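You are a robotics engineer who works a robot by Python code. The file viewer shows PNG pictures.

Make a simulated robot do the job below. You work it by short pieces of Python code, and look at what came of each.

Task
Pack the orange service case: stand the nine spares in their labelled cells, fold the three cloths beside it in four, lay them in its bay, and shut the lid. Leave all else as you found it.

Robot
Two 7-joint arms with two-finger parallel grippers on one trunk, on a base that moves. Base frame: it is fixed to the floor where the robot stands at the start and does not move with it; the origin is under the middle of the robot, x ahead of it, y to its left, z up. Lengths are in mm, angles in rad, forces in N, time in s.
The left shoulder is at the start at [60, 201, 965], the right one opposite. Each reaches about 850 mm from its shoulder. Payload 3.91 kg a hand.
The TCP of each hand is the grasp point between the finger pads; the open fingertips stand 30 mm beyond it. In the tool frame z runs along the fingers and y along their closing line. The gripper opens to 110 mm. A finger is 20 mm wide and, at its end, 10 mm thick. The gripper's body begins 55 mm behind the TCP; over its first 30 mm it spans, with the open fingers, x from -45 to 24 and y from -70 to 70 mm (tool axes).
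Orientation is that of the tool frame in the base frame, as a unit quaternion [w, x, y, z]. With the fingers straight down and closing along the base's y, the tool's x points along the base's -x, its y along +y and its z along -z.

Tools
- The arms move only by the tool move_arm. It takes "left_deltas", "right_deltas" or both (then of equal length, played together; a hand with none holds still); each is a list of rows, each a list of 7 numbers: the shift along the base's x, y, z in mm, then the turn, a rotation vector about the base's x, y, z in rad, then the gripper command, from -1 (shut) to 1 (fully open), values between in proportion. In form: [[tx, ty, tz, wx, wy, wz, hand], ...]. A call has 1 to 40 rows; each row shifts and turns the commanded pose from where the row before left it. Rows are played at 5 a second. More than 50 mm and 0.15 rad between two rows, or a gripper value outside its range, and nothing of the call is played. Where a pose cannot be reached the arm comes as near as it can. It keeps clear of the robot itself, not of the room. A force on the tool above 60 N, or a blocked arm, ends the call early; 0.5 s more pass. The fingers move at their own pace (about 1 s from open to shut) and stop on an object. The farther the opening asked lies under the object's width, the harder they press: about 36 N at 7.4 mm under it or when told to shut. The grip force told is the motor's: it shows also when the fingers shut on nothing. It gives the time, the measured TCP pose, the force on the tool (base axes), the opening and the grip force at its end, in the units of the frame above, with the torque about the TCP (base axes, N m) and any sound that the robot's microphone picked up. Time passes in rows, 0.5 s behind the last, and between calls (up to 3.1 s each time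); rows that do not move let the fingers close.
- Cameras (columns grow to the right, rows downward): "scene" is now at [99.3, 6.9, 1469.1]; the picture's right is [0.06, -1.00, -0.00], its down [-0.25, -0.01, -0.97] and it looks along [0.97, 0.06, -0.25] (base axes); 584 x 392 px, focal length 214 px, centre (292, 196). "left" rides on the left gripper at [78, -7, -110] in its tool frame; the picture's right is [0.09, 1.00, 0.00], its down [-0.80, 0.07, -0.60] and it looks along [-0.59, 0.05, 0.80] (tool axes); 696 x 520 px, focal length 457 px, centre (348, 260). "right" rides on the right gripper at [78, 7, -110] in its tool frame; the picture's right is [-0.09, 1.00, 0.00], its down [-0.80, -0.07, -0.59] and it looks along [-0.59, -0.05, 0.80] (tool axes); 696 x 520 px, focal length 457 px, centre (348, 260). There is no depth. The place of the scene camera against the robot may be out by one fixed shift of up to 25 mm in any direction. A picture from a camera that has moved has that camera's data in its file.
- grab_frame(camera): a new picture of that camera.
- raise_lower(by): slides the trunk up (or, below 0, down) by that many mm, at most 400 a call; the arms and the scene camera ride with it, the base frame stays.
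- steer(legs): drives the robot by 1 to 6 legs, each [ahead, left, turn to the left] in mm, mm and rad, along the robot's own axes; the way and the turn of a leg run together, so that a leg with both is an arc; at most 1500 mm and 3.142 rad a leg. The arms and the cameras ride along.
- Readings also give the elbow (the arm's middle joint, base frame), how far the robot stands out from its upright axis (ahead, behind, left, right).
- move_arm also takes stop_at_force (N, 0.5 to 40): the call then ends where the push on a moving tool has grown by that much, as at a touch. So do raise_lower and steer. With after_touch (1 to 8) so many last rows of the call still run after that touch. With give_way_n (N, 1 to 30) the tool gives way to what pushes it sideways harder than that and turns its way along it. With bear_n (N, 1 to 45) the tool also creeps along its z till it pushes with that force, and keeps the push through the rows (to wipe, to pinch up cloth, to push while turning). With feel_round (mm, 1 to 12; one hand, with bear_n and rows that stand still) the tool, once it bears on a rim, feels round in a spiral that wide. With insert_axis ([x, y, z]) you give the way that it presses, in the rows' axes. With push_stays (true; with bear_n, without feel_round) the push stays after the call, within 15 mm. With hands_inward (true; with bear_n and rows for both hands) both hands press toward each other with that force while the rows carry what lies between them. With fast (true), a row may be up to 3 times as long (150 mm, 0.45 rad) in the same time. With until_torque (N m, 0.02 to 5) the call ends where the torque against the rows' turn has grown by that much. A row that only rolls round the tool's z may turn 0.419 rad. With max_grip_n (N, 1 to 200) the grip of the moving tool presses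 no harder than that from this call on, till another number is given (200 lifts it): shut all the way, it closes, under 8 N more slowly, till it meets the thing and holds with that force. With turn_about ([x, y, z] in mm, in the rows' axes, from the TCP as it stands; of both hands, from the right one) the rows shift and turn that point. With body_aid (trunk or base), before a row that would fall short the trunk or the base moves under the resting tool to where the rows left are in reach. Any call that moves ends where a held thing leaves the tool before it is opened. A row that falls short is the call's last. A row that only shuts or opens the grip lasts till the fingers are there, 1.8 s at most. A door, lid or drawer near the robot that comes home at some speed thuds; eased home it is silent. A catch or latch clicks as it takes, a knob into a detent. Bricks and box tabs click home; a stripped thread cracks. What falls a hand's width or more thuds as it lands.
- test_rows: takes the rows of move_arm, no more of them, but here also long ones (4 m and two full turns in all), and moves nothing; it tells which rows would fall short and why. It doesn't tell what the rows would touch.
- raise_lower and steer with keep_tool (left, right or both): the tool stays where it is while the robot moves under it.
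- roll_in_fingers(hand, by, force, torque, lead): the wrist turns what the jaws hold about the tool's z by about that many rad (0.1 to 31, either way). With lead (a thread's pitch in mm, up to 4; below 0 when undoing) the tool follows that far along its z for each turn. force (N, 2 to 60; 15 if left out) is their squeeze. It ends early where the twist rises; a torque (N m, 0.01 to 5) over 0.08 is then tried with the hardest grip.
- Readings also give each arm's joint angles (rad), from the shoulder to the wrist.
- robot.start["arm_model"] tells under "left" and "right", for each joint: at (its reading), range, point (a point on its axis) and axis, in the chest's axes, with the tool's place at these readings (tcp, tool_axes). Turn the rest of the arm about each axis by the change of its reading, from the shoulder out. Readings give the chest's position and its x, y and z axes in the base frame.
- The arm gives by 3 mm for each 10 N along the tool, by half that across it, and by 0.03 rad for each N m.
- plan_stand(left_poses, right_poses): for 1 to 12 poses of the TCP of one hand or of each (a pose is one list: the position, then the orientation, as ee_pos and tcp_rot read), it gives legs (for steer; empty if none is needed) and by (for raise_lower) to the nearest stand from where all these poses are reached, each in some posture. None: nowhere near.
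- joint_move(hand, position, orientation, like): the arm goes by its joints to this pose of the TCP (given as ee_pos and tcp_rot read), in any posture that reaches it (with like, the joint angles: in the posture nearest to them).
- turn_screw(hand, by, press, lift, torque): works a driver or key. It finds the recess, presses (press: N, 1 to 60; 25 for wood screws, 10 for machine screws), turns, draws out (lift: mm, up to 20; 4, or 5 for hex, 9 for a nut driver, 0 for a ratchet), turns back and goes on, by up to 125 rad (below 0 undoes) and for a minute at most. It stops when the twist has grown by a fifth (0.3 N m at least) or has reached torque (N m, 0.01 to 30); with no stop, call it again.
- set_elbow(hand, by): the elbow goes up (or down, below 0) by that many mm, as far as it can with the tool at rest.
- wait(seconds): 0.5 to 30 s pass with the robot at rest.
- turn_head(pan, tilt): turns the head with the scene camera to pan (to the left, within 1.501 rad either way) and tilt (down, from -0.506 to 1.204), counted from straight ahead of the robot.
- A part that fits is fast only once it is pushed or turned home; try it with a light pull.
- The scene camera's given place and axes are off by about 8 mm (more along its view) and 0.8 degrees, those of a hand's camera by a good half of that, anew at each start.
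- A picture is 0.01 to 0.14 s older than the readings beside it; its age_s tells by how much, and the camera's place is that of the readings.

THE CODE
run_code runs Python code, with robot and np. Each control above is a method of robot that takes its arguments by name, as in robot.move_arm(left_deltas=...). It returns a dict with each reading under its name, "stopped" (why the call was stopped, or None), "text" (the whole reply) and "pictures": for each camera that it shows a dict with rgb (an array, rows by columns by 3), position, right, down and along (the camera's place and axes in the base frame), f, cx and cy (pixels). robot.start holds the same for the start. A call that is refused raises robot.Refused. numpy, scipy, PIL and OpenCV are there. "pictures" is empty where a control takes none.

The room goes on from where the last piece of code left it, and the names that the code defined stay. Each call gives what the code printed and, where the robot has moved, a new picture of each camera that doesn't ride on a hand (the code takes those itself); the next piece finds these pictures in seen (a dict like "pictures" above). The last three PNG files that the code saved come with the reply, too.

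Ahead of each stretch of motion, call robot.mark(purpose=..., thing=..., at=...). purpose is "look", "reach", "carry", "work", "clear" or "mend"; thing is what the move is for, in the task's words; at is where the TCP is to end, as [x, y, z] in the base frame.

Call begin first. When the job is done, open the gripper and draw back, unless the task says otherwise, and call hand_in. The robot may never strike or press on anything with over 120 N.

Request:
begin()

```text
The code runs in /workdir/runs/start0.
time: 0.0
left_ee_pos: [369.7, 74.0, 1216.1]
left_tcp_rot: [-0.002, 0.0, 1.0, 0.0]
left_contact_force: [0.0, 0.0, 0.0]
left_moment: [0.0, 0.0, 0.0]
left_gripper_width: 110.1
left_gripper_force: 0.1
left_joint angles: [-0.775, 0.33, -0.07, 1.03, -0.265, 2.004, 0.621]
left_elbow: [138.0, 239.0, 1291.0]
right_ee_pos: [359.7, -263.2, 1172.0]
right_tcp_rot: [0.001, 0.001, 1.0, 0.0]
right_contact_force: [0.0, 0.0, 0.0]
right_moment: [0.0, 0.0, 0.0]
right_gripper_width: 110.1
right_gripper_force: 0.0
right_joint angles: [-1.613, 0.25, -1.676, 1.325, -0.105, 1.817, -0.089]
right_elbow: [56.0, -236.0, 1301.0]
trunk travel left (down, up): [-409.0, 181.0]
robot x, y, heading: [0.8, 2.3, -0.001]
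stands out: [420.0, 290.0, 320.0, 330.0]
chest position: [1.2, -0.3, 964.5]
chest axes: [[1.0, 0.0, -0.0012], [0.0, 1.0, 0.0003], [0.0012, -0.0003, 1.0]]
head pan, tilt: [0.058, 0.251]
at 0 s; pictures: scene
```

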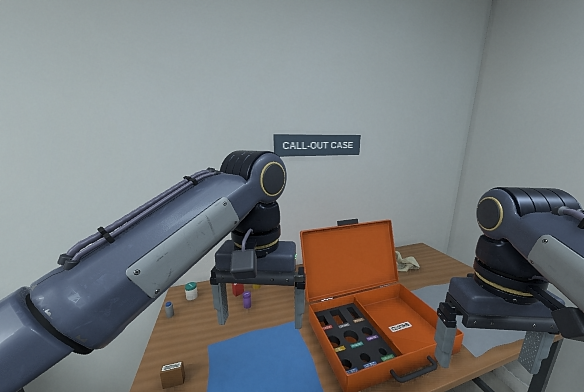

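```python
from PIL import Image
import json
print(robot.start.keys())
print(robot.start.get('arm_model'))
def save(p,name,scale=1):
    im=Image.fromarray(np.asarray(p['rgb']).astype(np.uint8))
    if scale!=1: im=im.resize((int(im.width*scale),int(im.height*scale)),Image.LANCZOS)
    im.save(name)
P={}
for c in ['left','right','scene']:
    r=robot.grab_frame(camera=c)
    p=r['pictures'][c]; P[c+'0']=p
    print({k:v for k,v in p.items() if k!='rgb'})
    save(p,c+'.png',2 if c=='scene' else 1.5)
print(r['text'])
```

```text
dict_keys(['stopped', 'text', 'time', 'left_ee_pos', 'left_tcp_rot', 'left_contact_force', 'left_moment', 'left_gripper_width', 'left_gripper_force', 'left_joint angles', 'left_elbow', 'right_ee_pos', 'right_tcp_rot', 'right_contact_force', 'right_moment', 'right_gripper_width', 'right_gripper_force', 'right_joint angles', 'right_elbow', 'trunk travel left (down, up)', 'robot x, y, heading', 'stands out', 'chest position', 'chest axes', 'head pan, tilt', 'pictures', 'arm_model'])
{'left': {'at': [-0.77458, 0.32917, -0.06929, 1.02974, -0.26564, 2.00329, 0.62134], 'range': [[-2.25147, 2.25147], [-1.46608, 2.05949], [-2.56563, 2.56563], [0.03491, 2.6529], [-2.86234, 2.86234], [-2.00713, 2.00713], [-3.00197, 3.00197]], 'point': [[59.0, 146.5, -150.9], [58.8, 201.7, 0.2], [82.1, 213.1, 98.3], [136.5, 239.7, 327.0], [210.2, 186.9, 368.8], [366.9, 74.7, 457.7], [366.8, 74.7, 387.7]], 'axis': [[-0.0011, 0.3432, 0.9393], [0.6997, 0.6713, -0.2444], [-0.2298, -0.1124, -0.9667], [0.6512, 0.7204, -0.2386], [-0.7383, 0.5287, -0.4188], [0.5823, 0.813, -0.0003], [0.0004, 0.0001, 1.0]], 'slides': [False, False, False, False, False, False, False], 'tcp': [366.8, 74.7, 252.7], 'tool_axes': [[-1.0, 0.0003, 0.0004], [0.0003, 1.0, -0.0001], [-0.0004, -0.0001, -1.0]]},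 'right': {'at': [-1.61338, 0.24906, -1.67569, 1.32488, -0.10542, 1.81636, -0.08814], 'range': [[-2.25147, 2.25147], [-1.46608, 2.05949], [-2.56563, 2.56563], [0.03491, 2.6529], [-2.86234, 2.86234], [-2.00713, 2.00713], [-3.00197, 3.00197]], 'point': [[59.0, -146.0, -150.8], [58.8, -201.1, 0.4], [57.7, -211.4, 101.2], [54.9, -235.2, 336.6], [151.2, -243.9, 361.3], [356.0, -262.3, 413.8], [356.3, -262.4, 343.8]], 'axis': [[0.0011, 0.3426, -0.9395], [-0.9991, -0.0399, -0.0158], [-0.0117, -0.1008, 0.9949], [0.0635, 0.9928, 0.1013], [0.9651, -0.087, 0.2473], [0.0899, 0.9959, -0.0007], [0.0042, -0.0011, -1.0]], 'slides': [False, False, False, False, False, False, False], 'tcp': [356.8, -262.6, 208.8], 'tool_axes': [[-1.0, 0.0019, -0.0042], [0.0019, 1.0, -0.0011], [0.0042, -0.0011, -1.0]]}}
{'position': array([ 292.5,   67.8, 1327. ]), 'right': array([-0.0879,  0.9962,  0.0011]), 'down': array([0.8031, 0.0702, 0.5917]), 'along': array([ 0.5894,  0.0529, -0.8062]), 'f': 456.9, 'cx': 348.0, 'cy': 260.0, 'age_s': 0.054}
{'position': array([ 281.4, -256. , 1282.5]), 'right': array([8.96e-02, 9.96e-01, 1.00e-04]), 'down': array([ 0.8003, -0.0721,  0.5952]), 'along': array([ 0.5928, -0.0533, -0.8036]), 'f': 456.9, 'cx': 348.0, 'cy': 260.0, 'age_s': 0.057}
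{'position': array([  99.3,    6.9, 1469.1]), 'right': array([ 5.700e-02, -9.984e-01, -4.000e-04]), 'down': array([-0.2486, -0.0139, -0.9685]), 'along': array([ 0.9669,  0.0553, -0.249 ]), 'f': 214.4, 'cx': 292.0, 'cy': 196.0, 'age_s': 0.023}
taken
at 0 s; pictures: left.png, right.png, scene.png
```

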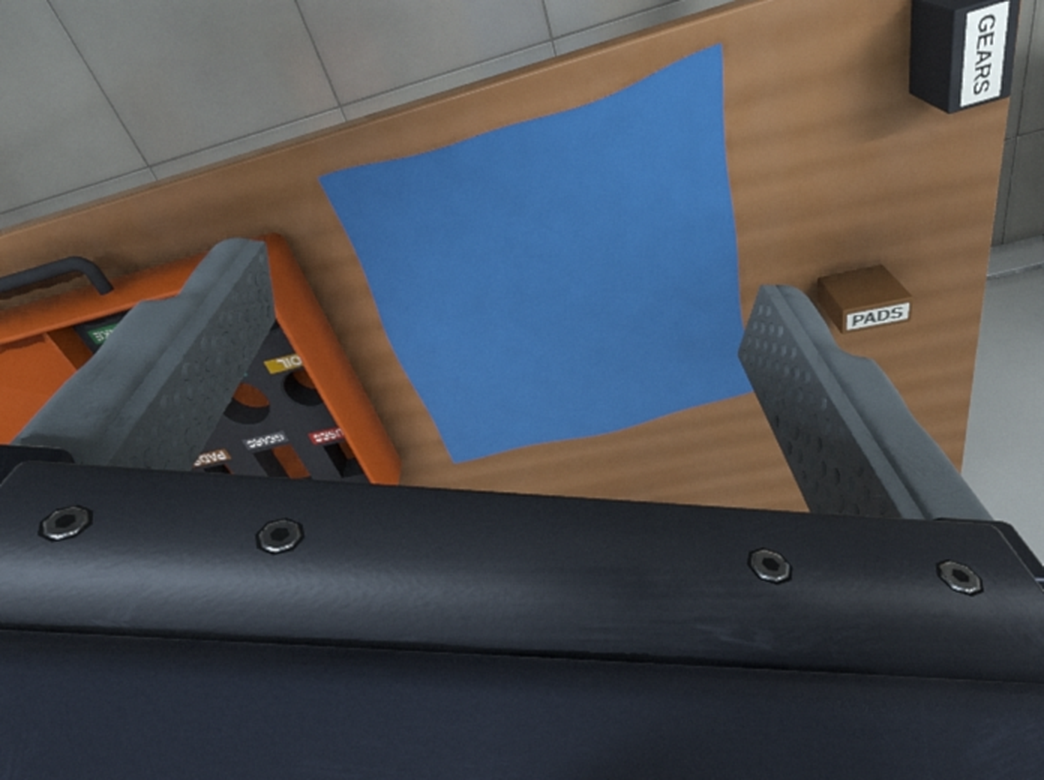

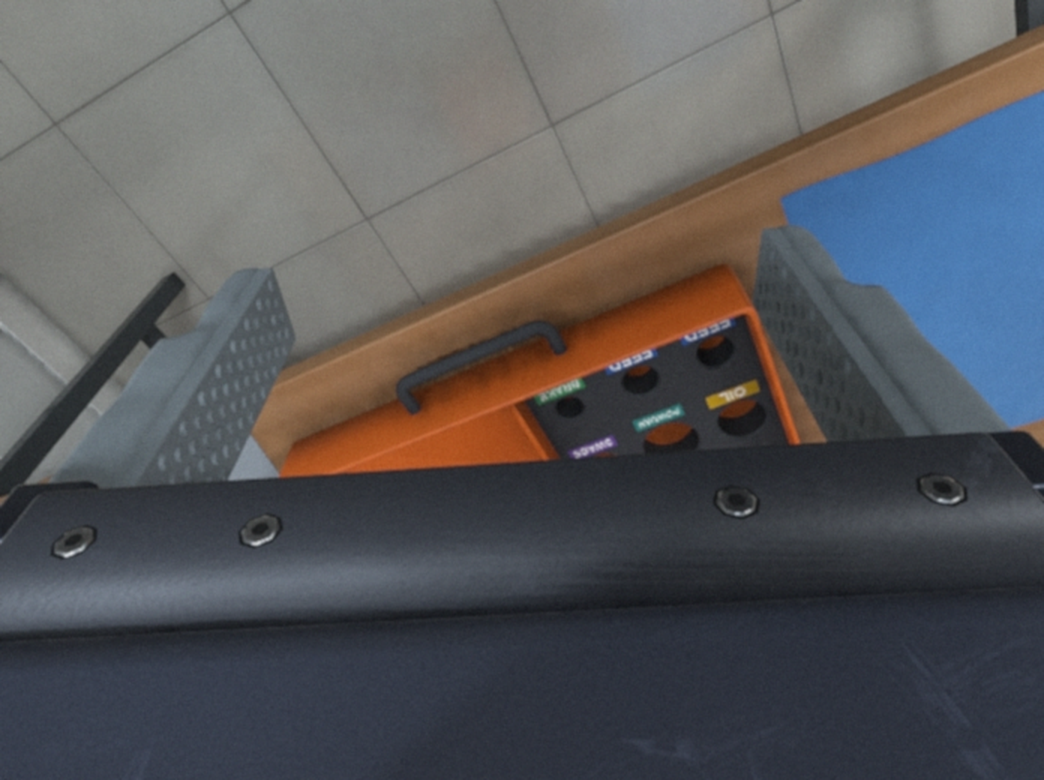

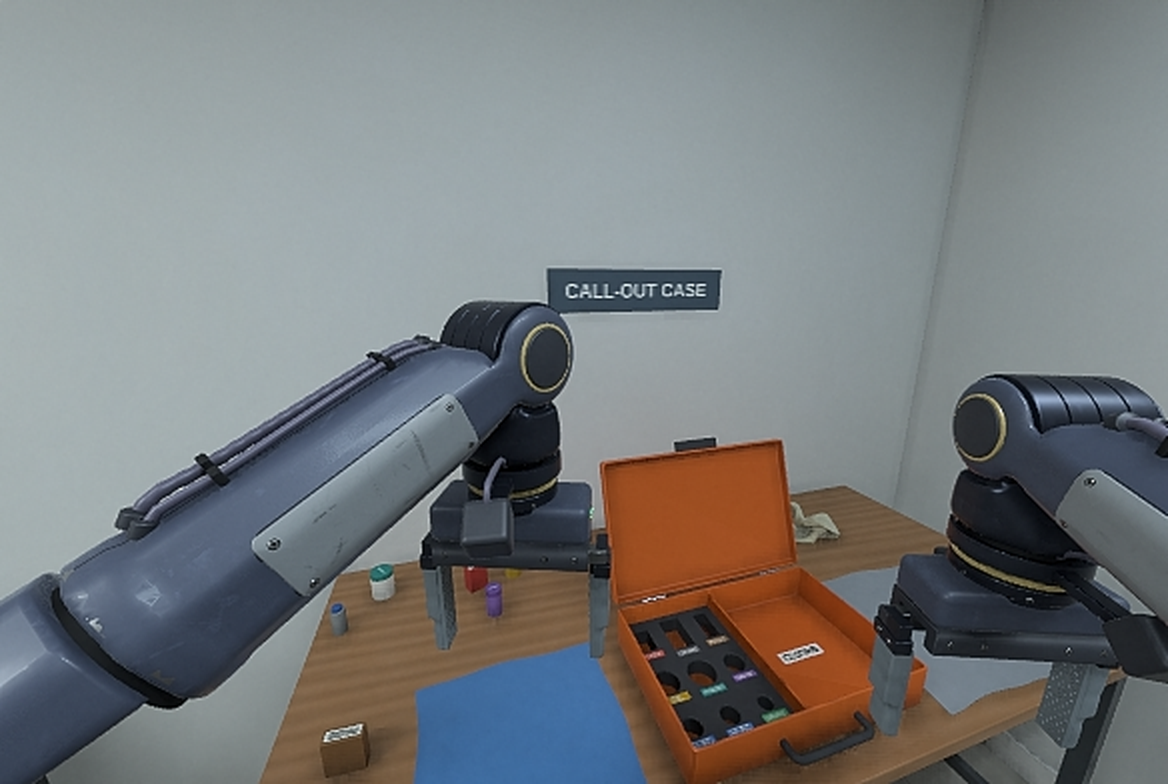

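```python
robot.mark(purpose="look",thing="table with case, spares and cloths",at=[369.7,74,1216])
r=robot.turn_head(pan=0.0,tilt=0.75)
print(r['text'])
p=robot.grab_frame(camera='scene')['pictures']['scene']; P['s1']=p
print({k:v for k,v in p.items() if k!='rgb'})
save(p,'scene.png',2.5)
```

```text
time: 1.3
left_ee_pos: [369.4, 74.1, 1216.0]
left_tcp_rot: [-0.002, 0.0, 1.0, 0.0]
left_contact_force: [0.0, 0.1, -0.2]
left_moment: [-0.01, 0.0, 0.0]
left_gripper_width: 110.1
left_gripper_force: 0.0
left_joint angles: [-0.775, 0.328, -0.07, 1.031, -0.265, 2.004, 0.621]
left_elbow: [138.0, 239.0, 1291.0]
right_ee_pos: [359.9, -263.6, 1172.4]
right_tcp_rot: [0.0, 0.001, 1.0, 0.0]
right_contact_force: [-0.1, -0.1, 0.1]
right_moment: [0.02, -0.01, 0.0]
right_gripper_width: 110.1
right_gripper_force: 0.1
right_joint angles: [-1.606, 0.25, -1.67, 1.321, -0.105, 1.819, -0.089]
right_elbow: [57.0, -236.0, 1301.0]
trunk travel left (down, up): [-409.0, 181.0]
robot x, y, heading: [0.8, 2.3, -0.001]
stands out: [420.0, 290.0, 320.0, 330.0]
chest position: [1.2, -0.3, 964.5]
chest axes: [[1.0, 0.0, -0.0012], [0.0, 1.0, 0.0003], [0.0012, -0.0003, 1.0]]
head pan, tilt: [-0.002, 0.75]
{'position': array([ 8.0400e+01, -5.0000e-01,  1.4086e+03]), 'right': array([-1.1e-03, -1.0e+00, -3.0e-04]), 'down': array([-0.6835,  0.001 , -0.73  ]), 'along': array([ 7.300e-01, -6.000e-04, -6.835e-01]), 'f': 214.4, 'cx': 292.0, 'cy': 196.0, 'age_s': 0.022}
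at 1 s; pictures: scene, scene.png
```

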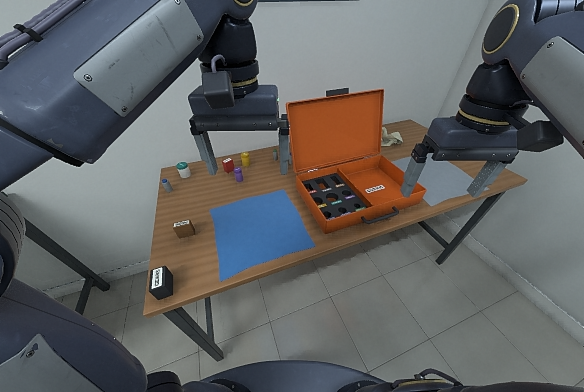

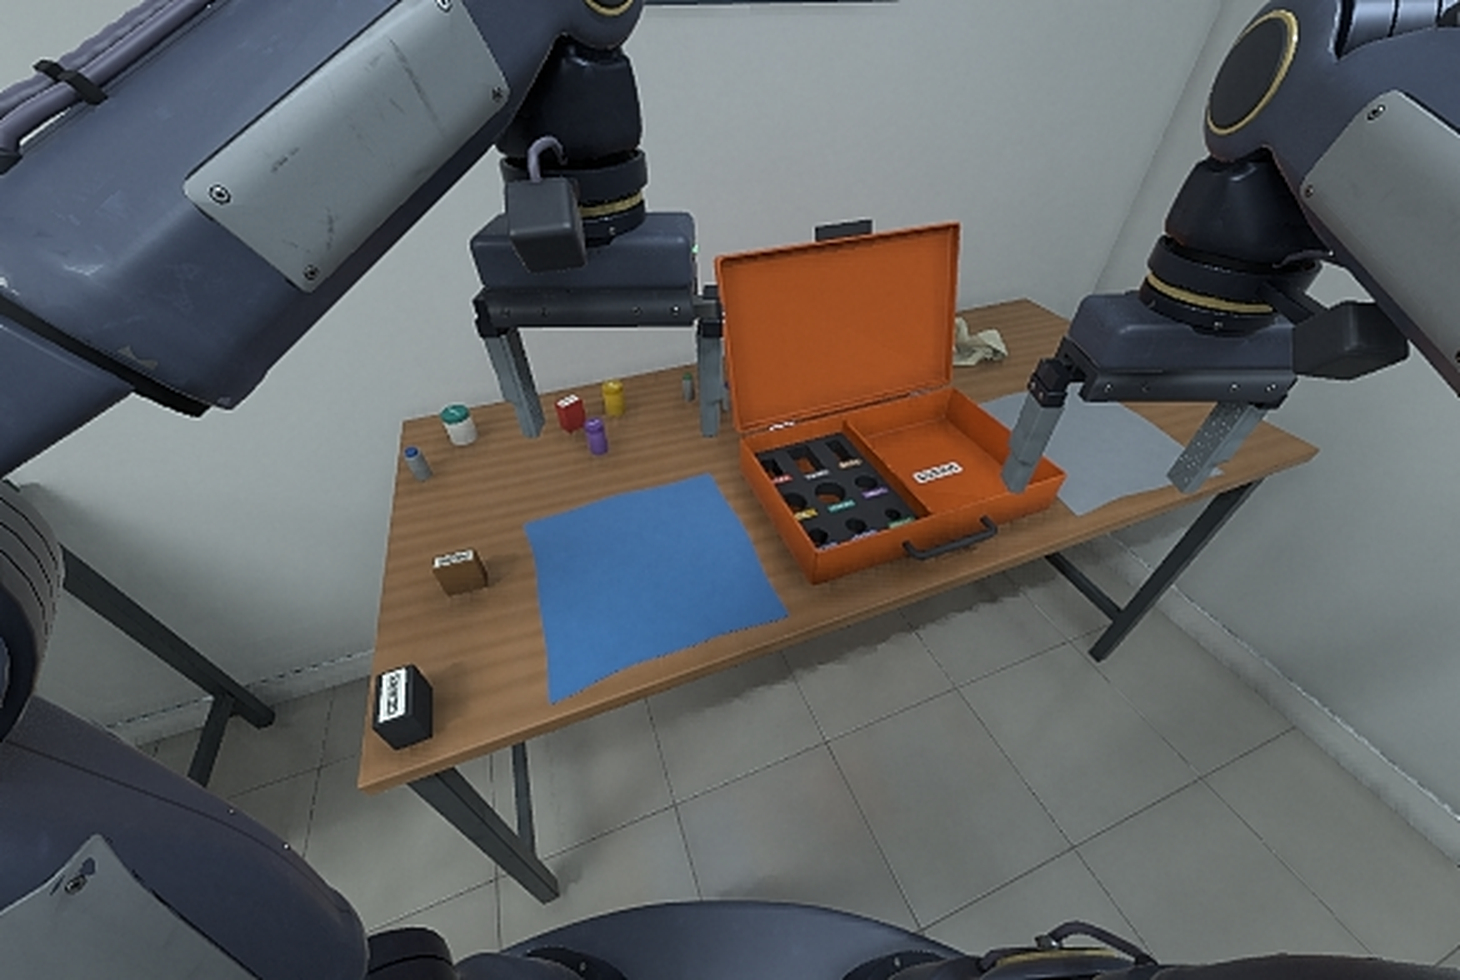

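```python
def ray(p,u,v):
    d=np.array(p['along'])+np.array(p['right'])*(u-p['cx'])/p['f']+np.array(p['down'])*(v-p['cy'])/p['f']
    return np.array(p['position'],float),d/np.linalg.norm(d)
def onz(p,u,v,z):
    o,d=ray(p,u,v); return o+d*(z-o[2])/d[2]
def tri(*obs):
    A=np.zeros((3,3));b=np.zeros(3);R=[]
    for p,u,v in obs:
        o,d=ray(p,u,v);M=np.eye(3)-np.outer(d,d);A+=M;b+=M@o;R.append((o,M))
    x=np.linalg.solve(A,b)
    return x.round(1),[round(float(np.linalg.norm(M@(x-o))),1) for o,M in R]
def proj(p,X):
    d=np.array(X,float)-np.array(p['position']);z=d@np.array(p['along'])
    return np.array([p['cx']+p['f']*(d@np.array(p['right']))/z,p['cy']+p['f']*(d@np.array(p['down']))/z])
def crop(p,box,name,scale=4):
    im=Image.fromarray(np.asarray(p['rgb']).astype(np.uint8)).crop(box)
    im=im.resize((int(im.width*scale),int(im.height*scale)),Image.BICUBIC); im.save(name)
L=P['left0'];Rr=P['right0'];S=P['s1'];S0=P['scene0']
print(tri((L,320/1.5,178/1.5),(Rr,781/1.5,196/1.5),(S,790/2.5,617/2.5)))
print(tri((L,721/1.5,43/1.5),(S,552/2.5,703/2.5)))
print(tri((L,454/1.5,463/1.5),(S,710/2.5,474/2.5)))
crop(S,(360,100,540,220),'a.png',7)
crop(S,(140,130,320,320),'b.png',6)
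crop(S0,(290,200,500,392),'c.png',5)
```

```text
(array([491.6, -79.2, 783.9]), [3.7, 4.6, 3.9])
(array([368.4, 211.4, 796.9]), [3.3, 3.3])
(array([818.4,  36.9, 756.6]), [1.6, 1.6])
at 1 s; pictures: a.png, b.png, c.png
```

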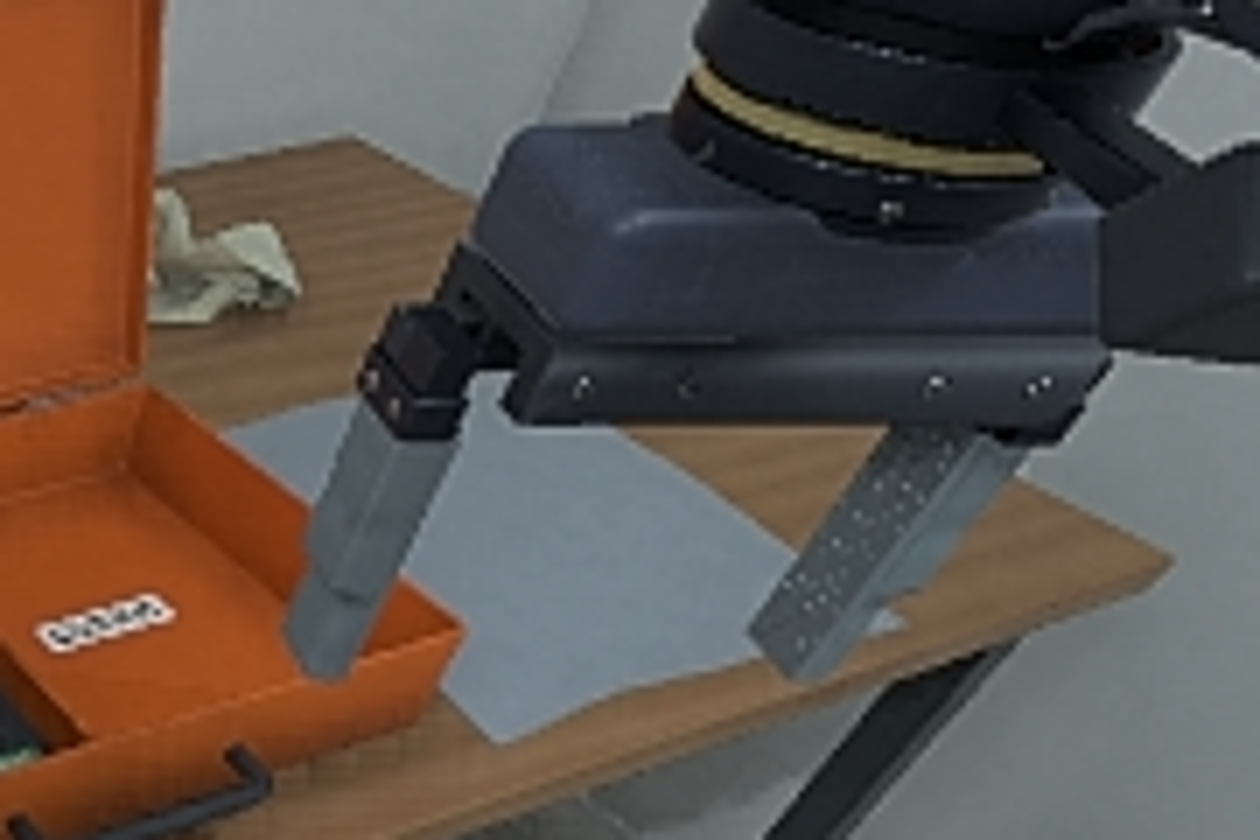

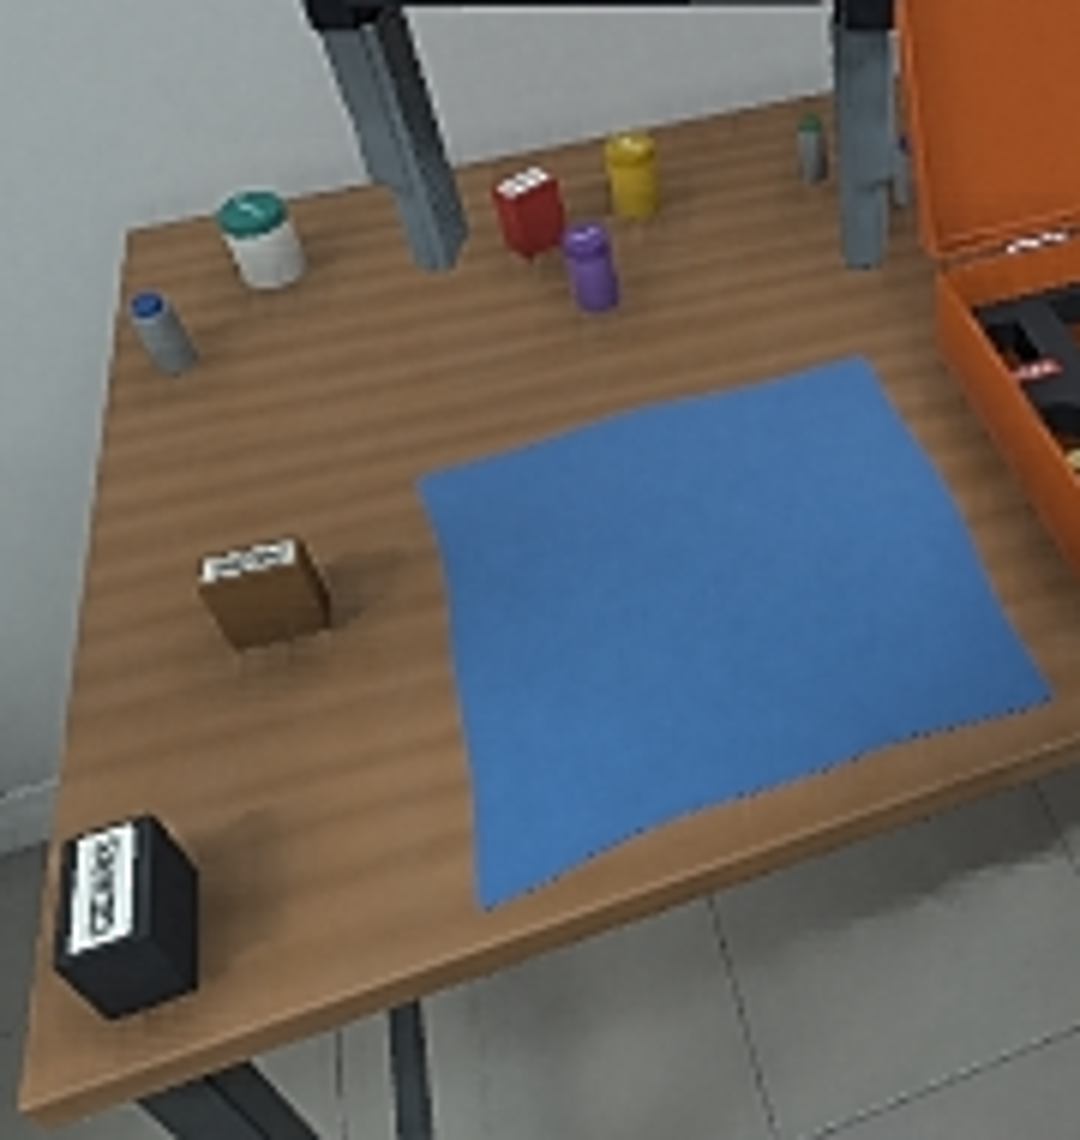

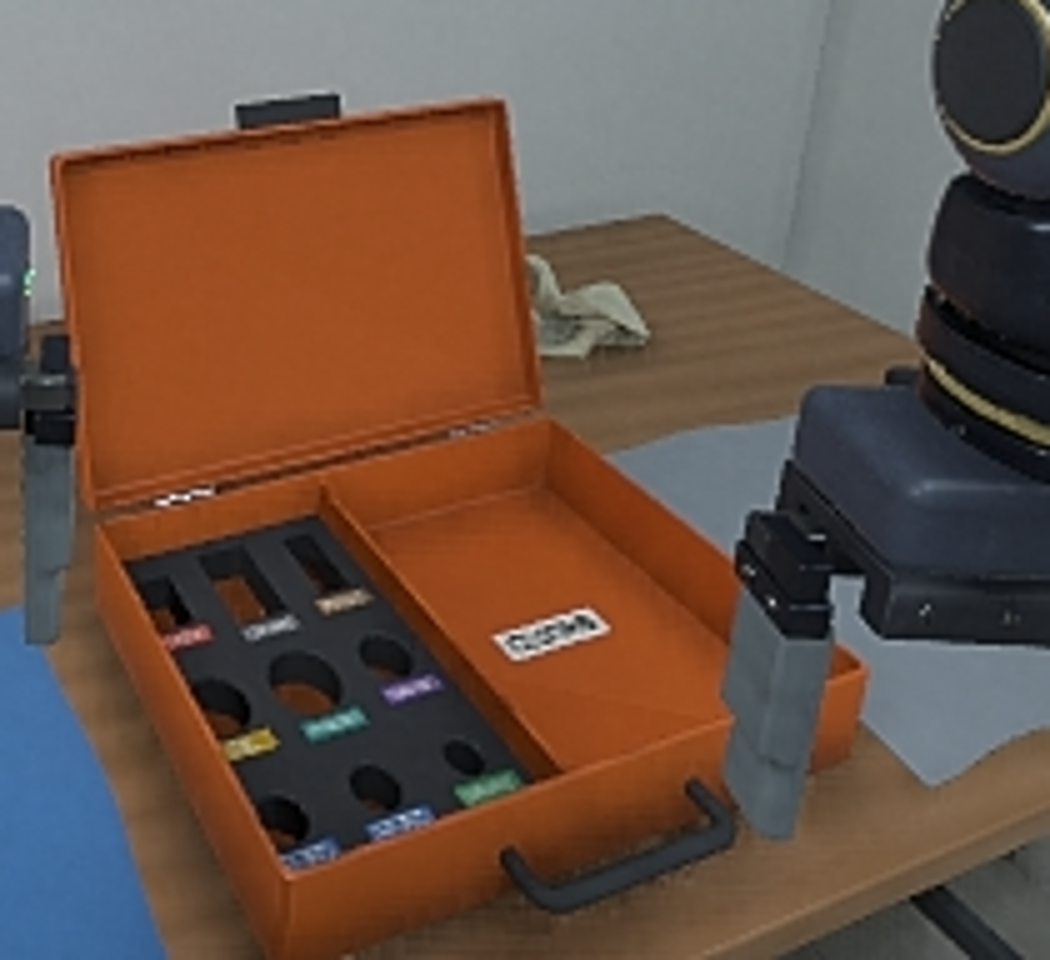

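```python
ZT=785
def s(u,v,z=None): return onz(S,u/2.5,v/2.5,ZT if z is None else z).round()
for n,(u,v) in dict(tFL=(360,788),tBL=(402,421),tBR=(1027,298),tFR=(1319,450),blFL=(552,703),blFR=(790,617),blBR=(710,474),blBL=(524,523),caseFL=(812,584),caseFR=(1050,508),gFL=(1078,515),gFR=(1222,472),gBL=(980,403),rag=(980,355),gears=(408,732),pads=(462,586),feed1=(421,475),powder=(462,438),fuses=(571,428),swabs=(598,450),oil=(615,412),brake=(689,398),feed2=(725,408)).items(): print(n,s(u,v))
print(tri((Rr,748/1.5,310/1.5),(S,808/2.5,554/2.5)))
for z in (850,860,870):
    print(z,[s(*q,z) for q in [(808,554),(1066,476),(952,388),(741,437)]])
```

```text
tFL [281. 395. 785.]
tBL [947. 646. 785.]
tBR [1519. -820.  785.]
tFR [  853. -1090.   785.]
blFL [374. 212. 785.]
blFR [494. -82. 785.]
blBR [788.  34. 785.]
blBL [670. 328. 785.]
caseFL [ 549. -118.  785.]
caseFR [ 702. -527.  785.]
gFL [ 686. -565.  785.]
gFR [ 792. -869.  785.]
gBL [1008. -516.  785.]
rag [1205. -584.  785.]
gears [340. 369. 785.]
pads [546. 382. 785.]
feed1 [786. 541. 785.]
powder [892. 508. 785.]
fuses [923. 308. 785.]
swabs [855. 243. 785.]
oil [977. 230. 785.]
brake [1027.   84.  785.]
feed2 [991.   9. 785.]
(array([ 555.1, -109.5,  838.2]), [4.1, 4.1])
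850 [array([ 550., -106.,  850.]), array([ 708., -528.,  850.]), array([ 962., -426.,  850.]), array([809., -20., 850.])]
860 [array([ 542., -104.,  860.]), array([ 697., -518.,  860.]), array([ 946., -418.,  860.]), array([796., -20., 860.])]
870 [array([ 533., -103.,  870.]), array([ 686., -509.,  870.]), array([ 930., -411.,  870.]), array([783., -19., 870.])]
at 1 s; pictures: none, as the robot has not moved
```

```python
robot.mark(purpose="look",thing="room between the base and the table",at=[369.7,74,1216])
r=robot.turn_head(pan=0.0,tilt=1.2)
p=robot.grab_frame(camera='scene')['pictures']['scene']; P['s2']=p
print({k:v for k,v in p.items() if k!='rgb'})
save(p,'scene.png',2.5)
for q in [(270,722),(553,897),(1098,658),(200,785),(520,850),(1290,728),(150,745),(365,670)]: print(q,s(*q,0))
```

```text
{'position': array([ 4.0700e+01, -5.0000e-01,  1.3683e+03]), 'right': array([-1.2e-03, -1.0e+00, -3.0e-04]), 'down': array([-0.9315,  0.0012, -0.3637]), 'along': array([ 3.637e-01, -2.000e-04, -9.315e-01]), 'f': 214.4, 'cx': 292.0, 'cy': 196.0, 'age_s': 0.023}
(270, 722) [ 694. 1209.    0.]
(553, 897) [321. 375.   0.]
(1098, 658) [  875. -1061.     0.]
(200, 785) [ 541. 1283.    0.]
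(520, 850) [406. 470.   0.]
(1290, 728) [  675. -1461.     0.]
(150, 745) [ 635. 1478.    0.]
(365, 670) [ 841. 1032.    0.]
at 3 s; pictures: scene, scene.png
```

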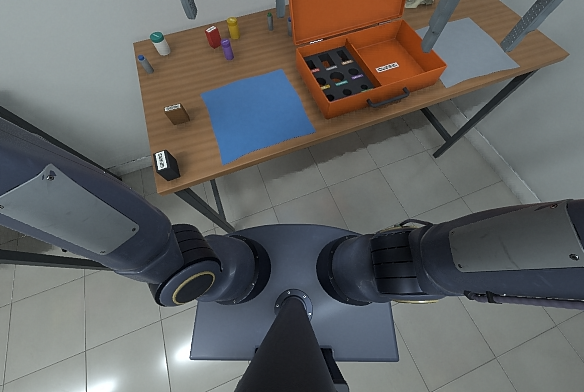

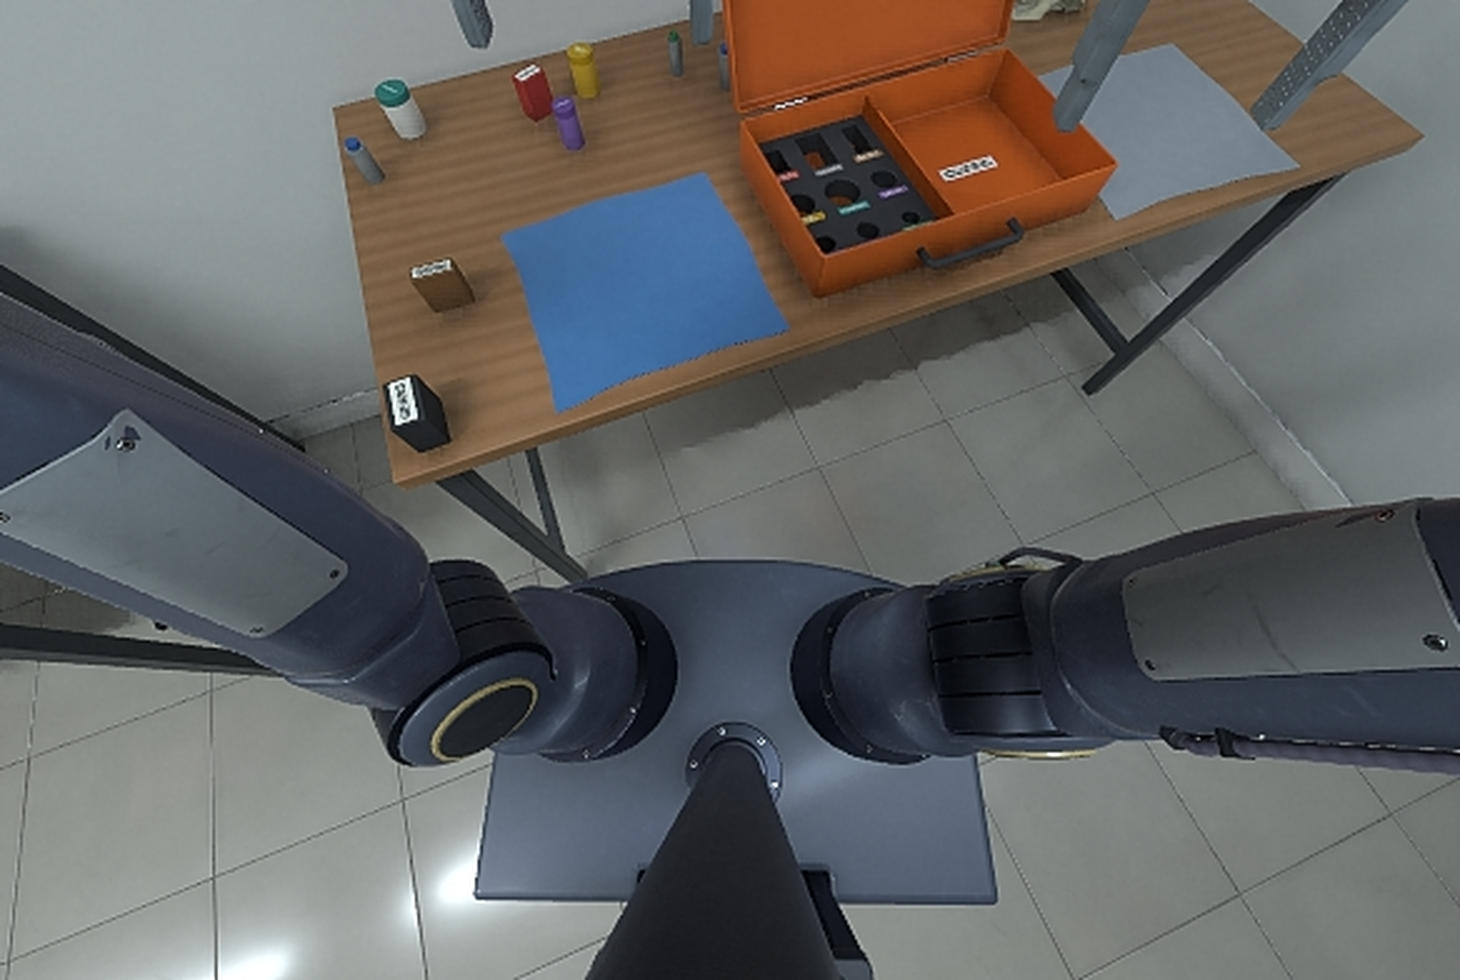

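```python
from scipy.spatial.transform import Rotation as Ro
from scipy.optimize import least_squares
import time
def q2R(q): return Ro.from_quat([q[1],q[2],q[3],q[0]]).as_matrix()
def R2q(R):
    q=Ro.from_matrix(R).as_quat(); return [float(q[3]),float(q[0]),float(q[1]),float(q[2])]
ST=r
print(r['text'])
R0=q2R(r['left_tcp_rot']); p0=np.array(r['left_ee_pos'])
# fingers pointing back at the robot
for z in (700,600,500):
    rows=[[130,100,0,0,0,0,1],[0,0,z-p0[2],0,0.8,0,1],[0,-150,0,0,0.6,0,1]]+[[-25,0,0,0,0,0,1]]*20
    t=robot.test_rows(left_deltas=rows)
    print(z,t['text'][:1500]); print({k:v for k,v in t.items() if k not in('text',)} if z==700 else '')
```

```text
time: 2.6
left_ee_pos: [369.5, 74.1, 1215.9]
left_tcp_rot: [-0.002, 0.0, 1.0, 0.0]
left_contact_force: [0.0, 0.3, -0.1]
left_moment: [-0.04, 0.01, 0.0]
left_gripper_width: 110.1
left_gripper_force: 0.0
left_joint angles: [-0.775, 0.328, -0.07, 1.031, -0.265, 2.004, 0.621]
left_elbow: [138.0, 239.0, 1291.0]
right_ee_pos: [360.0, -263.6, 1172.4]
right_tcp_rot: [0.001, 0.001, 1.0, 0.0]
right_contact_force: [0.0, 0.0, 0.1]
right_moment: [0.01, 0.01, 0.0]
right_gripper_width: 110.1
right_gripper_force: 0.0
right_joint angles: [-1.606, 0.25, -1.67, 1.321, -0.105, 1.819, -0.089]
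right_elbow: [57.0, -235.0, 1301.0]
trunk travel left (down, up): [-409.0, 181.0]
robot x, y, heading: [0.8, 2.3, -0.001]
stands out: [420.0, 290.0, 320.0, 330.0]
chest position: [1.2, -0.3, 964.5]
chest axes: [[1.0, 0.0, -0.0012], [0.0, 1.0, 0.0003], [0.0012, -0.0003, 1.0]]
head pan, tilt: [-0.002, 1.197]
700 left hand would fall short: row 1, 3, 4, 5, 6, 7, 8, 17, 18, 19, 20, 21, 22, 23 (row 1: joint 6 at its end (1 is at the shoulder); short by 80.0 mm and 0.0 rad; the last pose is in reach with the trunk moved by 150.0 mm; with body_aid the robot looks for a place from which the rows are in reach)
{'stopped': None, 'left hand would fall short': 'row 1, 3, 4, 5, 6, 7, 8, 17, 18, 19, 20, 21, 22, 23 (row 1: joint 6 at its end (1 is at the shoulder); short by 80.0 mm and 0.0 rad; the last pose is in reach with the trunk moved by 150.0 mm; with body_aid the robot looks for a place from which the rows are in reach)', 'pictures': {}}
600 left hand would fall short: row 1, 3, 4, 5, 6, 7, 8, 20, 21, 22, 23 (row 1: joint 6 at its end (1 is at the shoulder); short by 80.0 mm and 0.0 rad; the last pose is in reach with the trunk moved by 50.0 mm; with body_aid the robot looks for a place from which the rows are in reach)

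500 left hand would fall short: row 1, 2, 3, 4, 5, 6, 7, 8, 9, 10, 11, 12, 13, 20, 21, 22, 23 (row 1: joint 6 at its end (1 is at the shoulder); short by 80.0 mm and 0.0 rad; the last pose is in reach with the trunk moved by -50.0 mm; with body_aid the robot looks for a place from which the rows are in reach)
at 3 s; pictures: scene
```

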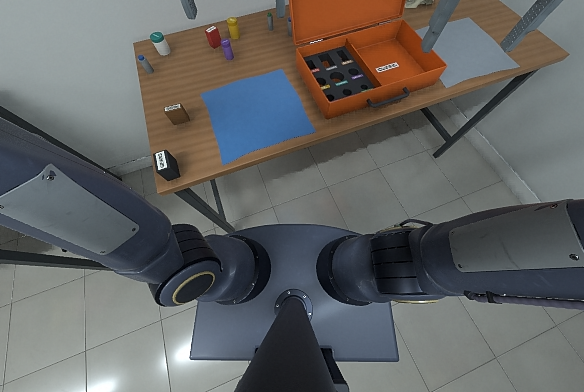

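```python
for z in (850,825,800,775,750,735,720,705,690,675,660,645,630,400,350,300):
    rows=[[0,100,-200,0,0,0,1],[0,0,z-p0[2]+200,0,0.8,0,1],[0,-150,0,0,0.6,0,1]]+[[-10,0,0,0,0,0,1]]*35
    t=robot.test_rows(left_deltas=rows)
    txt=t['text']
    import re
    m=re.search(r'row ([\d, ]+)\(',txt)
    ks=[int(x) for x in m.group(1).split(',')] if m else []
    print(z,[370-10*(k-3) for k in ks if k>3][:6],txt[txt.find('('):][:110])
```

```text
850 [360, 350, 120, 110, 100, 90] (row 3: joint 6 at its end (1 is at the shoulder); short by 28.0 mm and 0.122 rad; the last pose is in reach w
825 [360, 120, 110, 100, 90, 80] (row 3: joint 6 at its end (1 is at the shoulder); short by 19.0 mm and 0.07 rad; the last pose is in reach wi
800 [210, 200, 190, 180, 170, 160] (row 3: joint 6 at its end (1 is at the shoulder); short by 13.0 mm and 0.052 rad; the last pose is in reach w
775 [210, 200, 190, 180, 170, 160] (row 19: the arm would meet the robot's body; short by 6.0 mm and 0.0 rad; the last pose is in reach with the 
750 [210, 200, 190, 180, 170, 160] (row 19: the arm would meet the robot's body; short by 6.0 mm and 0.0 rad; the last pose is in reach with the 
735 [210, 200, 190, 180, 170, 160] (row 3: joint 6 at its end (1 is at the shoulder); short by 4.0 mm and 0.017 rad; the last pose is in reach wi
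720 [210, 200, 190, 180, 170, 160] (row 19: the arm would meet the robot's body; short by 6.0 mm and 0.0 rad; the last pose is in reach with the 
705 [180, 170, 160, 150, 140, 130] (row 22: the arm would meet the robot's body; short by 10.0 mm and 0.0 rad; the last pose is in reach with the
690 [130, 120, 110, 100, 90, 80] (row 27: the arm would meet the robot's body; short by 5.0 mm and 0.0 rad; the last pose is in reach with the 
675 [90, 80, 70, 60, 50, 40] (row 31: the arm would meet the robot's body; short by 8.0 mm and 0.0 rad; the last pose is in reach with the 
660 [90, 80, 70, 60, 50, 40] (row 3: joint 6 at its end (1 is at the shoulder); short by 4.0 mm and 0.017 rad; the last pose is in reach wi
645 [90, 80, 70, 60, 50, 40] (row 3: joint 6 at its end (1 is at the shoulder); short by 6.0 mm and 0.017 rad; the last pose is in reach wi
630 [90, 80, 70, 60, 50, 40] (row 3: joint 6 at its end (1 is at the shoulder); short by 8.0 mm and 0.035 rad; the last pose is in reach wi
400 [360, 350, 340, 330, 320, 310] (row 3: joint 2 at its end (1 is at the shoulder); short by 137.0 mm and 0.559 rad; the last pose is in reach 
350 [360, 350, 340, 330, 320, 310] (row 2: joint 2 at its end (1 is at the shoulder); short by 28.0 mm and 0.035 rad; the last pose is in reach w
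300 [360, 350, 340, 330, 320, 310] (row 2: joint 2 at its end (1 is at the shoulder); short by 69.0 mm and 0.07 rad; the last pose is in reach wi
at 3 s; pictures: scene
```

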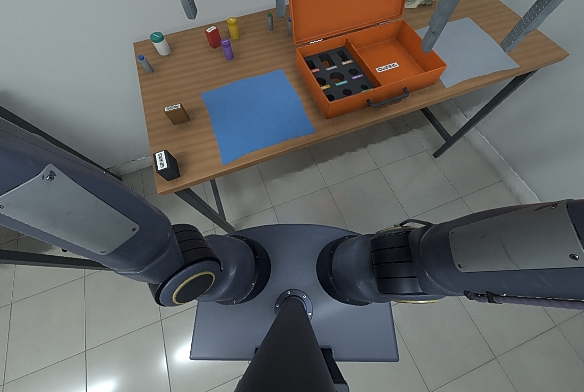

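```python
from PIL import ImageDraw
def overlay(p,pts,name,box=None,scale=3,col=(255,0,0),lines=None):
    im=Image.fromarray(np.asarray(p['rgb']).astype(np.uint8))
    if box is None: box=(0,0,im.width,im.height)
    im=im.crop(box); im=im.resize((int(im.width*scale),int(im.height*scale)),Image.BICUBIC)
    d=ImageDraw.Draw(im)
    f=lambda X:tuple((proj(p,X)-np.array(box[:2]))*scale)
    for X in pts:
        u,v=f(X); d.ellipse([u-2,v-2,u+2,v+2],outline=col)
    for ln in (lines or []): d.line([f(X) for X in ln],fill=col)
    im.save(name)
st=robot.start
for h,p in (('left',L),('right',Rr)):
    Rm=q2R(st[h+'_tcp_rot']);pp=np.array(st[h+'_ee_pos'])
    pts=[pp+Rm@np.array([x,sy*y,30]) for x in (10,-10) for sy in(1,-1) for y in (55,65)]
    overlay(p,pts,h+'.png',(100,130,600,280),3)
crop(L,(536,0,696,240),'a.png',5)
print(tri((L,320/1.5,178/1.5),(Rr,781/1.5,196/1.5)))
print(tri((L,283/1.5,364/1.5),(Rr,732/1.5,394/1.5)))
```

```text
(array([492.7, -77.4, 777.7]), [3.2, 3.2])
(array([ 645.2, -111.3,  823.7]), [4.3, 4.3])
at 3 s; pictures: left.png, right.png, a.png
```

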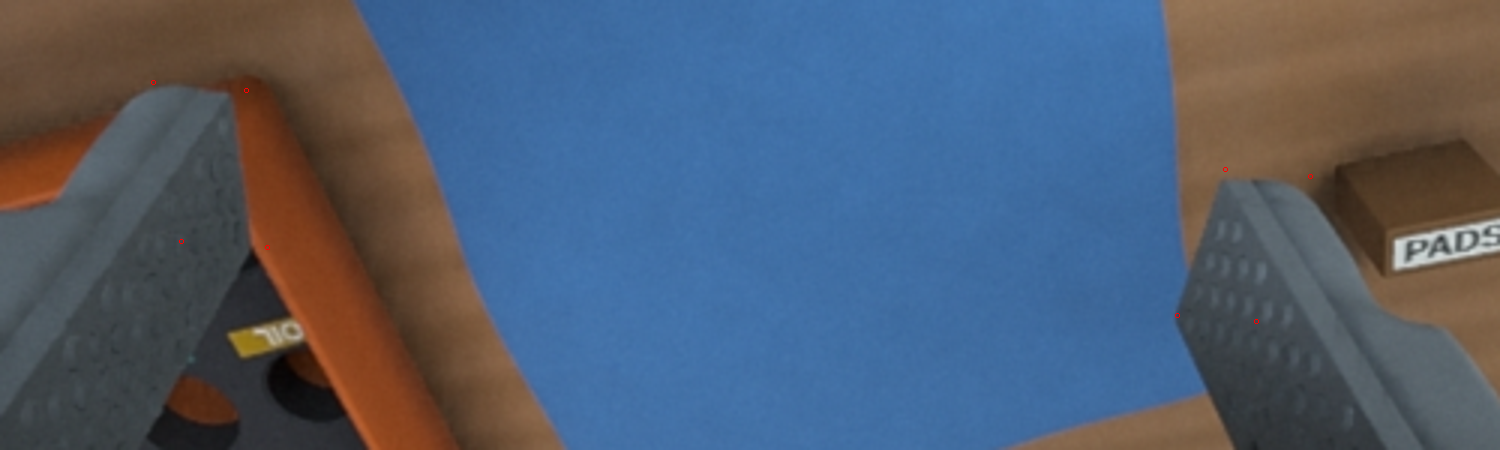

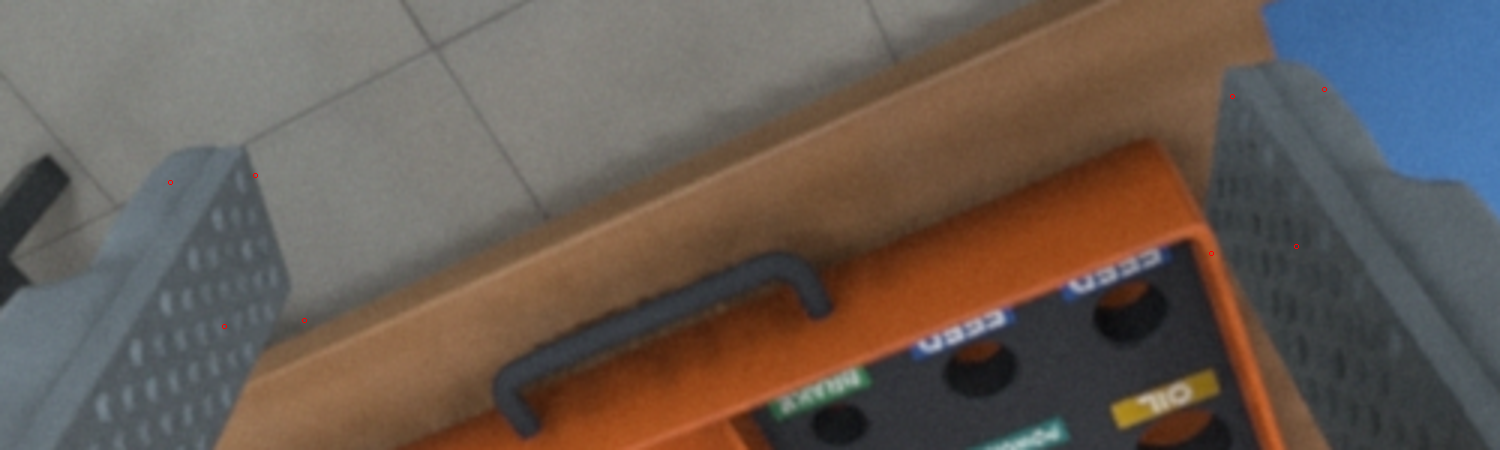

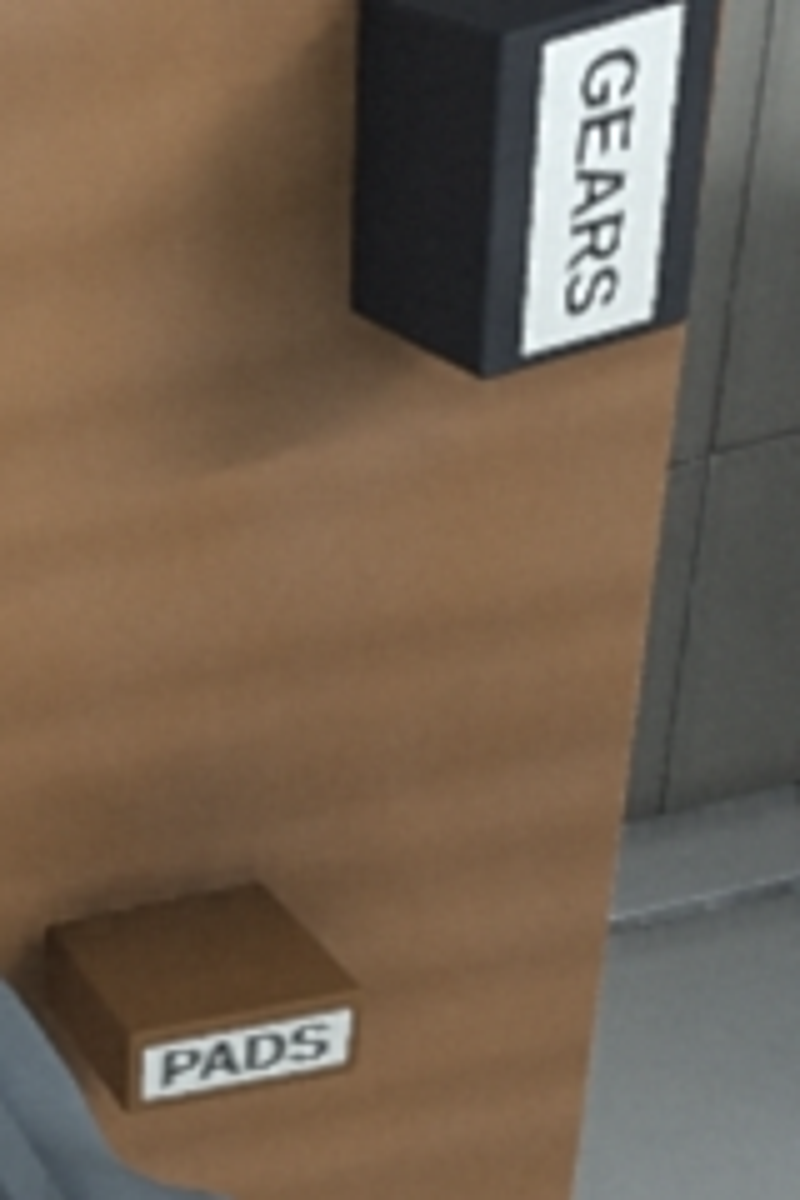

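```python
ZT=780
def height(p,ub,vb,ut,vt,z=None):
    b=onz(p,ub,vb,ZT if z is None else z); o,d=ray(p,ut,vt)
    t=((b-o)[:2]@d[:2])/(d[:2]@d[:2]); return b.round(1),(o+t*d).round(1)
c=lambda u,v:(536+u/5,v/5)
b,t=height(L,*c(351,308),*c(482,380)); print(b,t)
for q in [(500,32),(482,380),(686,322)]: print(onz(L,*c(*q),t[2]).round(1))
b,t=height(L,*c(47,927),*c(131,1032)); print(b,t)
b,t=height(L,*c(258,882),*c(360,990)); print(b,t)
for q in [(131,1032),(360,990),(352,1074),(127,1113)]: print(onz(L,*c(*q),t[2]).round(1))
# table edges from the hand cameras
print([onz(L,u/1.5,v/1.5,ZT).round(1) for u,v in [(0,238),(740,5),(1009,100),(962,465)]])
print([onz(Rr,u/1.5,v/1.5,ZT).round(1) for u,v in [(275,387),(1040,40)]])
```

```text
[390.8 369.2 780. ] [391.2 369.  839.3]
[330.5 343.9 839.3]
[391.2 369.  839.3]
[376.8 404.9 839.3]
[547.3 353.8 780. ] [546.7 354.3 837. ]
[529.7 404.5 780. ] [529.9 404.4 838.4]
[546.  353.5 838.4]
[529.9 404.4 838.4]
[552.7 412.4 838.4]
[568.6 360.9 838.4]
[array([ 571.3, -352.8,  780. ]), array([345.5, 226.6, 780. ]), array([389.4, 446.6, 780. ]), array([751. , 584.8, 780. ])]
[array([ 628.6, -512.7,  780. ]), array([395.7,  78.1, 780. ])]
at 3 s; pictures: none, as the robot has not moved
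```

```python
RD=np.diag([-1.,1,-1])
def Rz(a): return Ro.from_euler('z',a).as_matrix()
def Ry(a): return Ro.from_euler('y',a).as_matrix()
def Rx(a): return Ro.from_euler('x',a).as_matrix()
def ori(yaw,tilt=0,roll=0): return Rz(np.radians(yaw))@Ry(-np.radians(tilt))@Rx(np.radians(roll))@RD
G={'left':1.0,'right':1.0}
LOG=[]
def upd(r):
    global ST
    if 'left_ee_pos' in r: ST=r
    return r
def pose(h): return np.array(ST[h+'_ee_pos'],float),q2R(ST[h+'_tcp_rot'])
def gw(w): return float(np.clip(w/55.-1,-1,1))
def brief(r,hs=('left','right')):
    print('t',r.get('time'),'stopped',r.get('stopped'),'base',r.get('robot x, y, heading'),'chest z',r.get('chest position',[0,0,0])[2])
    for h in hs: print(' ',h,r[h+'_ee_pos'],r[h+'_tcp_rot'],'F',r[h+'_contact_force'],'w',r[h+'_gripper_width'],'g',r[h+'_gripper_force'],'q',r[h+'_joint angles'],'elb',r[h+'_elbow'])
    known=('time','left_','right_','trunk travel','robot x','stands out','chest','head pan')
    for ln in r['text'].split('\n'):
        if not ln.startswith(known): print('  >>',ln)
def path(h,wps,step=45,rstep=0.13,ease=True,start=None,n=None):
    # wps: list of (pos, R or None, width or None); one flowing path through them
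    p,R=pose(h) if start is None else start[:2]
    g=G[h] if start is None or len(start)<3 else start[2]
    K=[(np.array(p,float),R,g)]
    for w in wps:
        w=tuple(w)+(None,)*(3-len(w))
        K.append((K[-1][0] if w[0] is None else np.array(w[0],float),K[-1][1] if w[1] is None else w[1],K[-1][2] if w[2] is None else gw(w[2])))
    cost=[max(np.linalg.norm(b[0]-a[0])/step,Ro.from_matrix(b[1]@a[1].T).magnitude()/rstep,1e-6) for a,b in zip(K,K[1:])]
    T=np.r_[0,np.cumsum(cost)]
    N=n or int(np.ceil(T[-1]+(1.0 if ease and T[-1]>1 else 0)-1e-6)) or 1
    wts=np.ones(N)
    if ease and N>2: wts[0]=.55;wts[-1]=.45
    ts=np.cumsum(wts)/wts.sum()*T[-1]
    rows=[];pp,RR=K[0][0],K[0][1]
    for t in ts:
        i=min(np.searchsorted(T,t-1e-9)-1,len(cost)-1); i=max(i,0); f=np.clip((t-T[i])/cost[i],0,1)
        a,b=K[i],K[i+1]
        pn=a[0]+f*(b[0]-a[0]); Rn=Ro.from_rotvec(f*Ro.from_matrix(b[1]@a[1].T).as_rotvec()).as_matrix()@a[1]
        rows.append([*map(float,pn-pp),*map(float,Ro.from_matrix(Rn@RR.T).as_rotvec()),float(a[2]+f*(b[2]-a[2]))]); pp,RR=pn,Rn
    return rows
def test(h,wps,**k):
    rows=path(h,wps,**k)
    if len(rows)>40: rows=path(h,wps,n=40,**{a:b for a,b in k.items() if a!='n'})
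    return robot.test_rows(**{h+'_deltas':rows})['text']
def play(h,rows,show=True,**kw):
    for i in range(0,len(rows),40):
        r=upd(robot.move_arm(**{h+'_deltas':rows[i:i+40]},**kw)); G[h]=rows[i:i+40][-1][6]
        if r['stopped']: break
    if show: brief(r,(h,))
    return r
def go(h,wps,step=45,rstep=0.13,ease=True,show=True,**kw): return play(h,path(h,wps,step,rstep,ease),show,**kw)
def snap(c,name=None,fn=None,scale=1.5):
    r=robot.grab_frame(camera=c); p=r['pictures'][c]
    if c!='scene': p['tp'],p['tR']=pose(c); p['w']=ST[c+'_gripper_width']
    p['cam']=c; p['base']=ST['robot x, y, heading']
    if name: P[name]=p
    if fn: save(p,fn,scale)
    return p
for h,p in (('left',L),('right',Rr)):
    p['tp']=np.array(st[h+'_ee_pos']);p['tR']=q2R(st[h+'_tcp_rot']);p['cam']=h;p['w']=110.1
robot.mark(purpose="reach",thing="GEARS box",at=[354,374,930])
r=upd(robot.raise_lower(by=175,keep_tool='left')); brief(r)
wp=[([354,374,930],ori(22.5),70)]
print(test('left',wp+[([354,374,850],)]))
```

```text
t 5.7 stopped None base [0.8, 2.3, -0.001] chest z 1139.0
  left [369.5, 73.7, 1215.3] [-0.003, 0.0, 1.0, 0.001] F [-0.2, 0.2, -0.3] w 110.1 g 0.1 q [-0.695, 0.251, -0.101, 1.669, -0.264, 1.431, 0.66] elb [125.0, 263.0, 1465.0]
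  right [359.9, -263.3, 1346.8] [0.0, 0.001, 1.0, 0.0] F [-0.2, 0.0, 0.1] w 110.1 g 0.0 q [-1.607, 0.25, -1.67, 1.323, -0.105, 1.819, -0.089] elb [57.0, -235.0, 1476.0]
every row is in reach
at 6 s; pictures: scene
```

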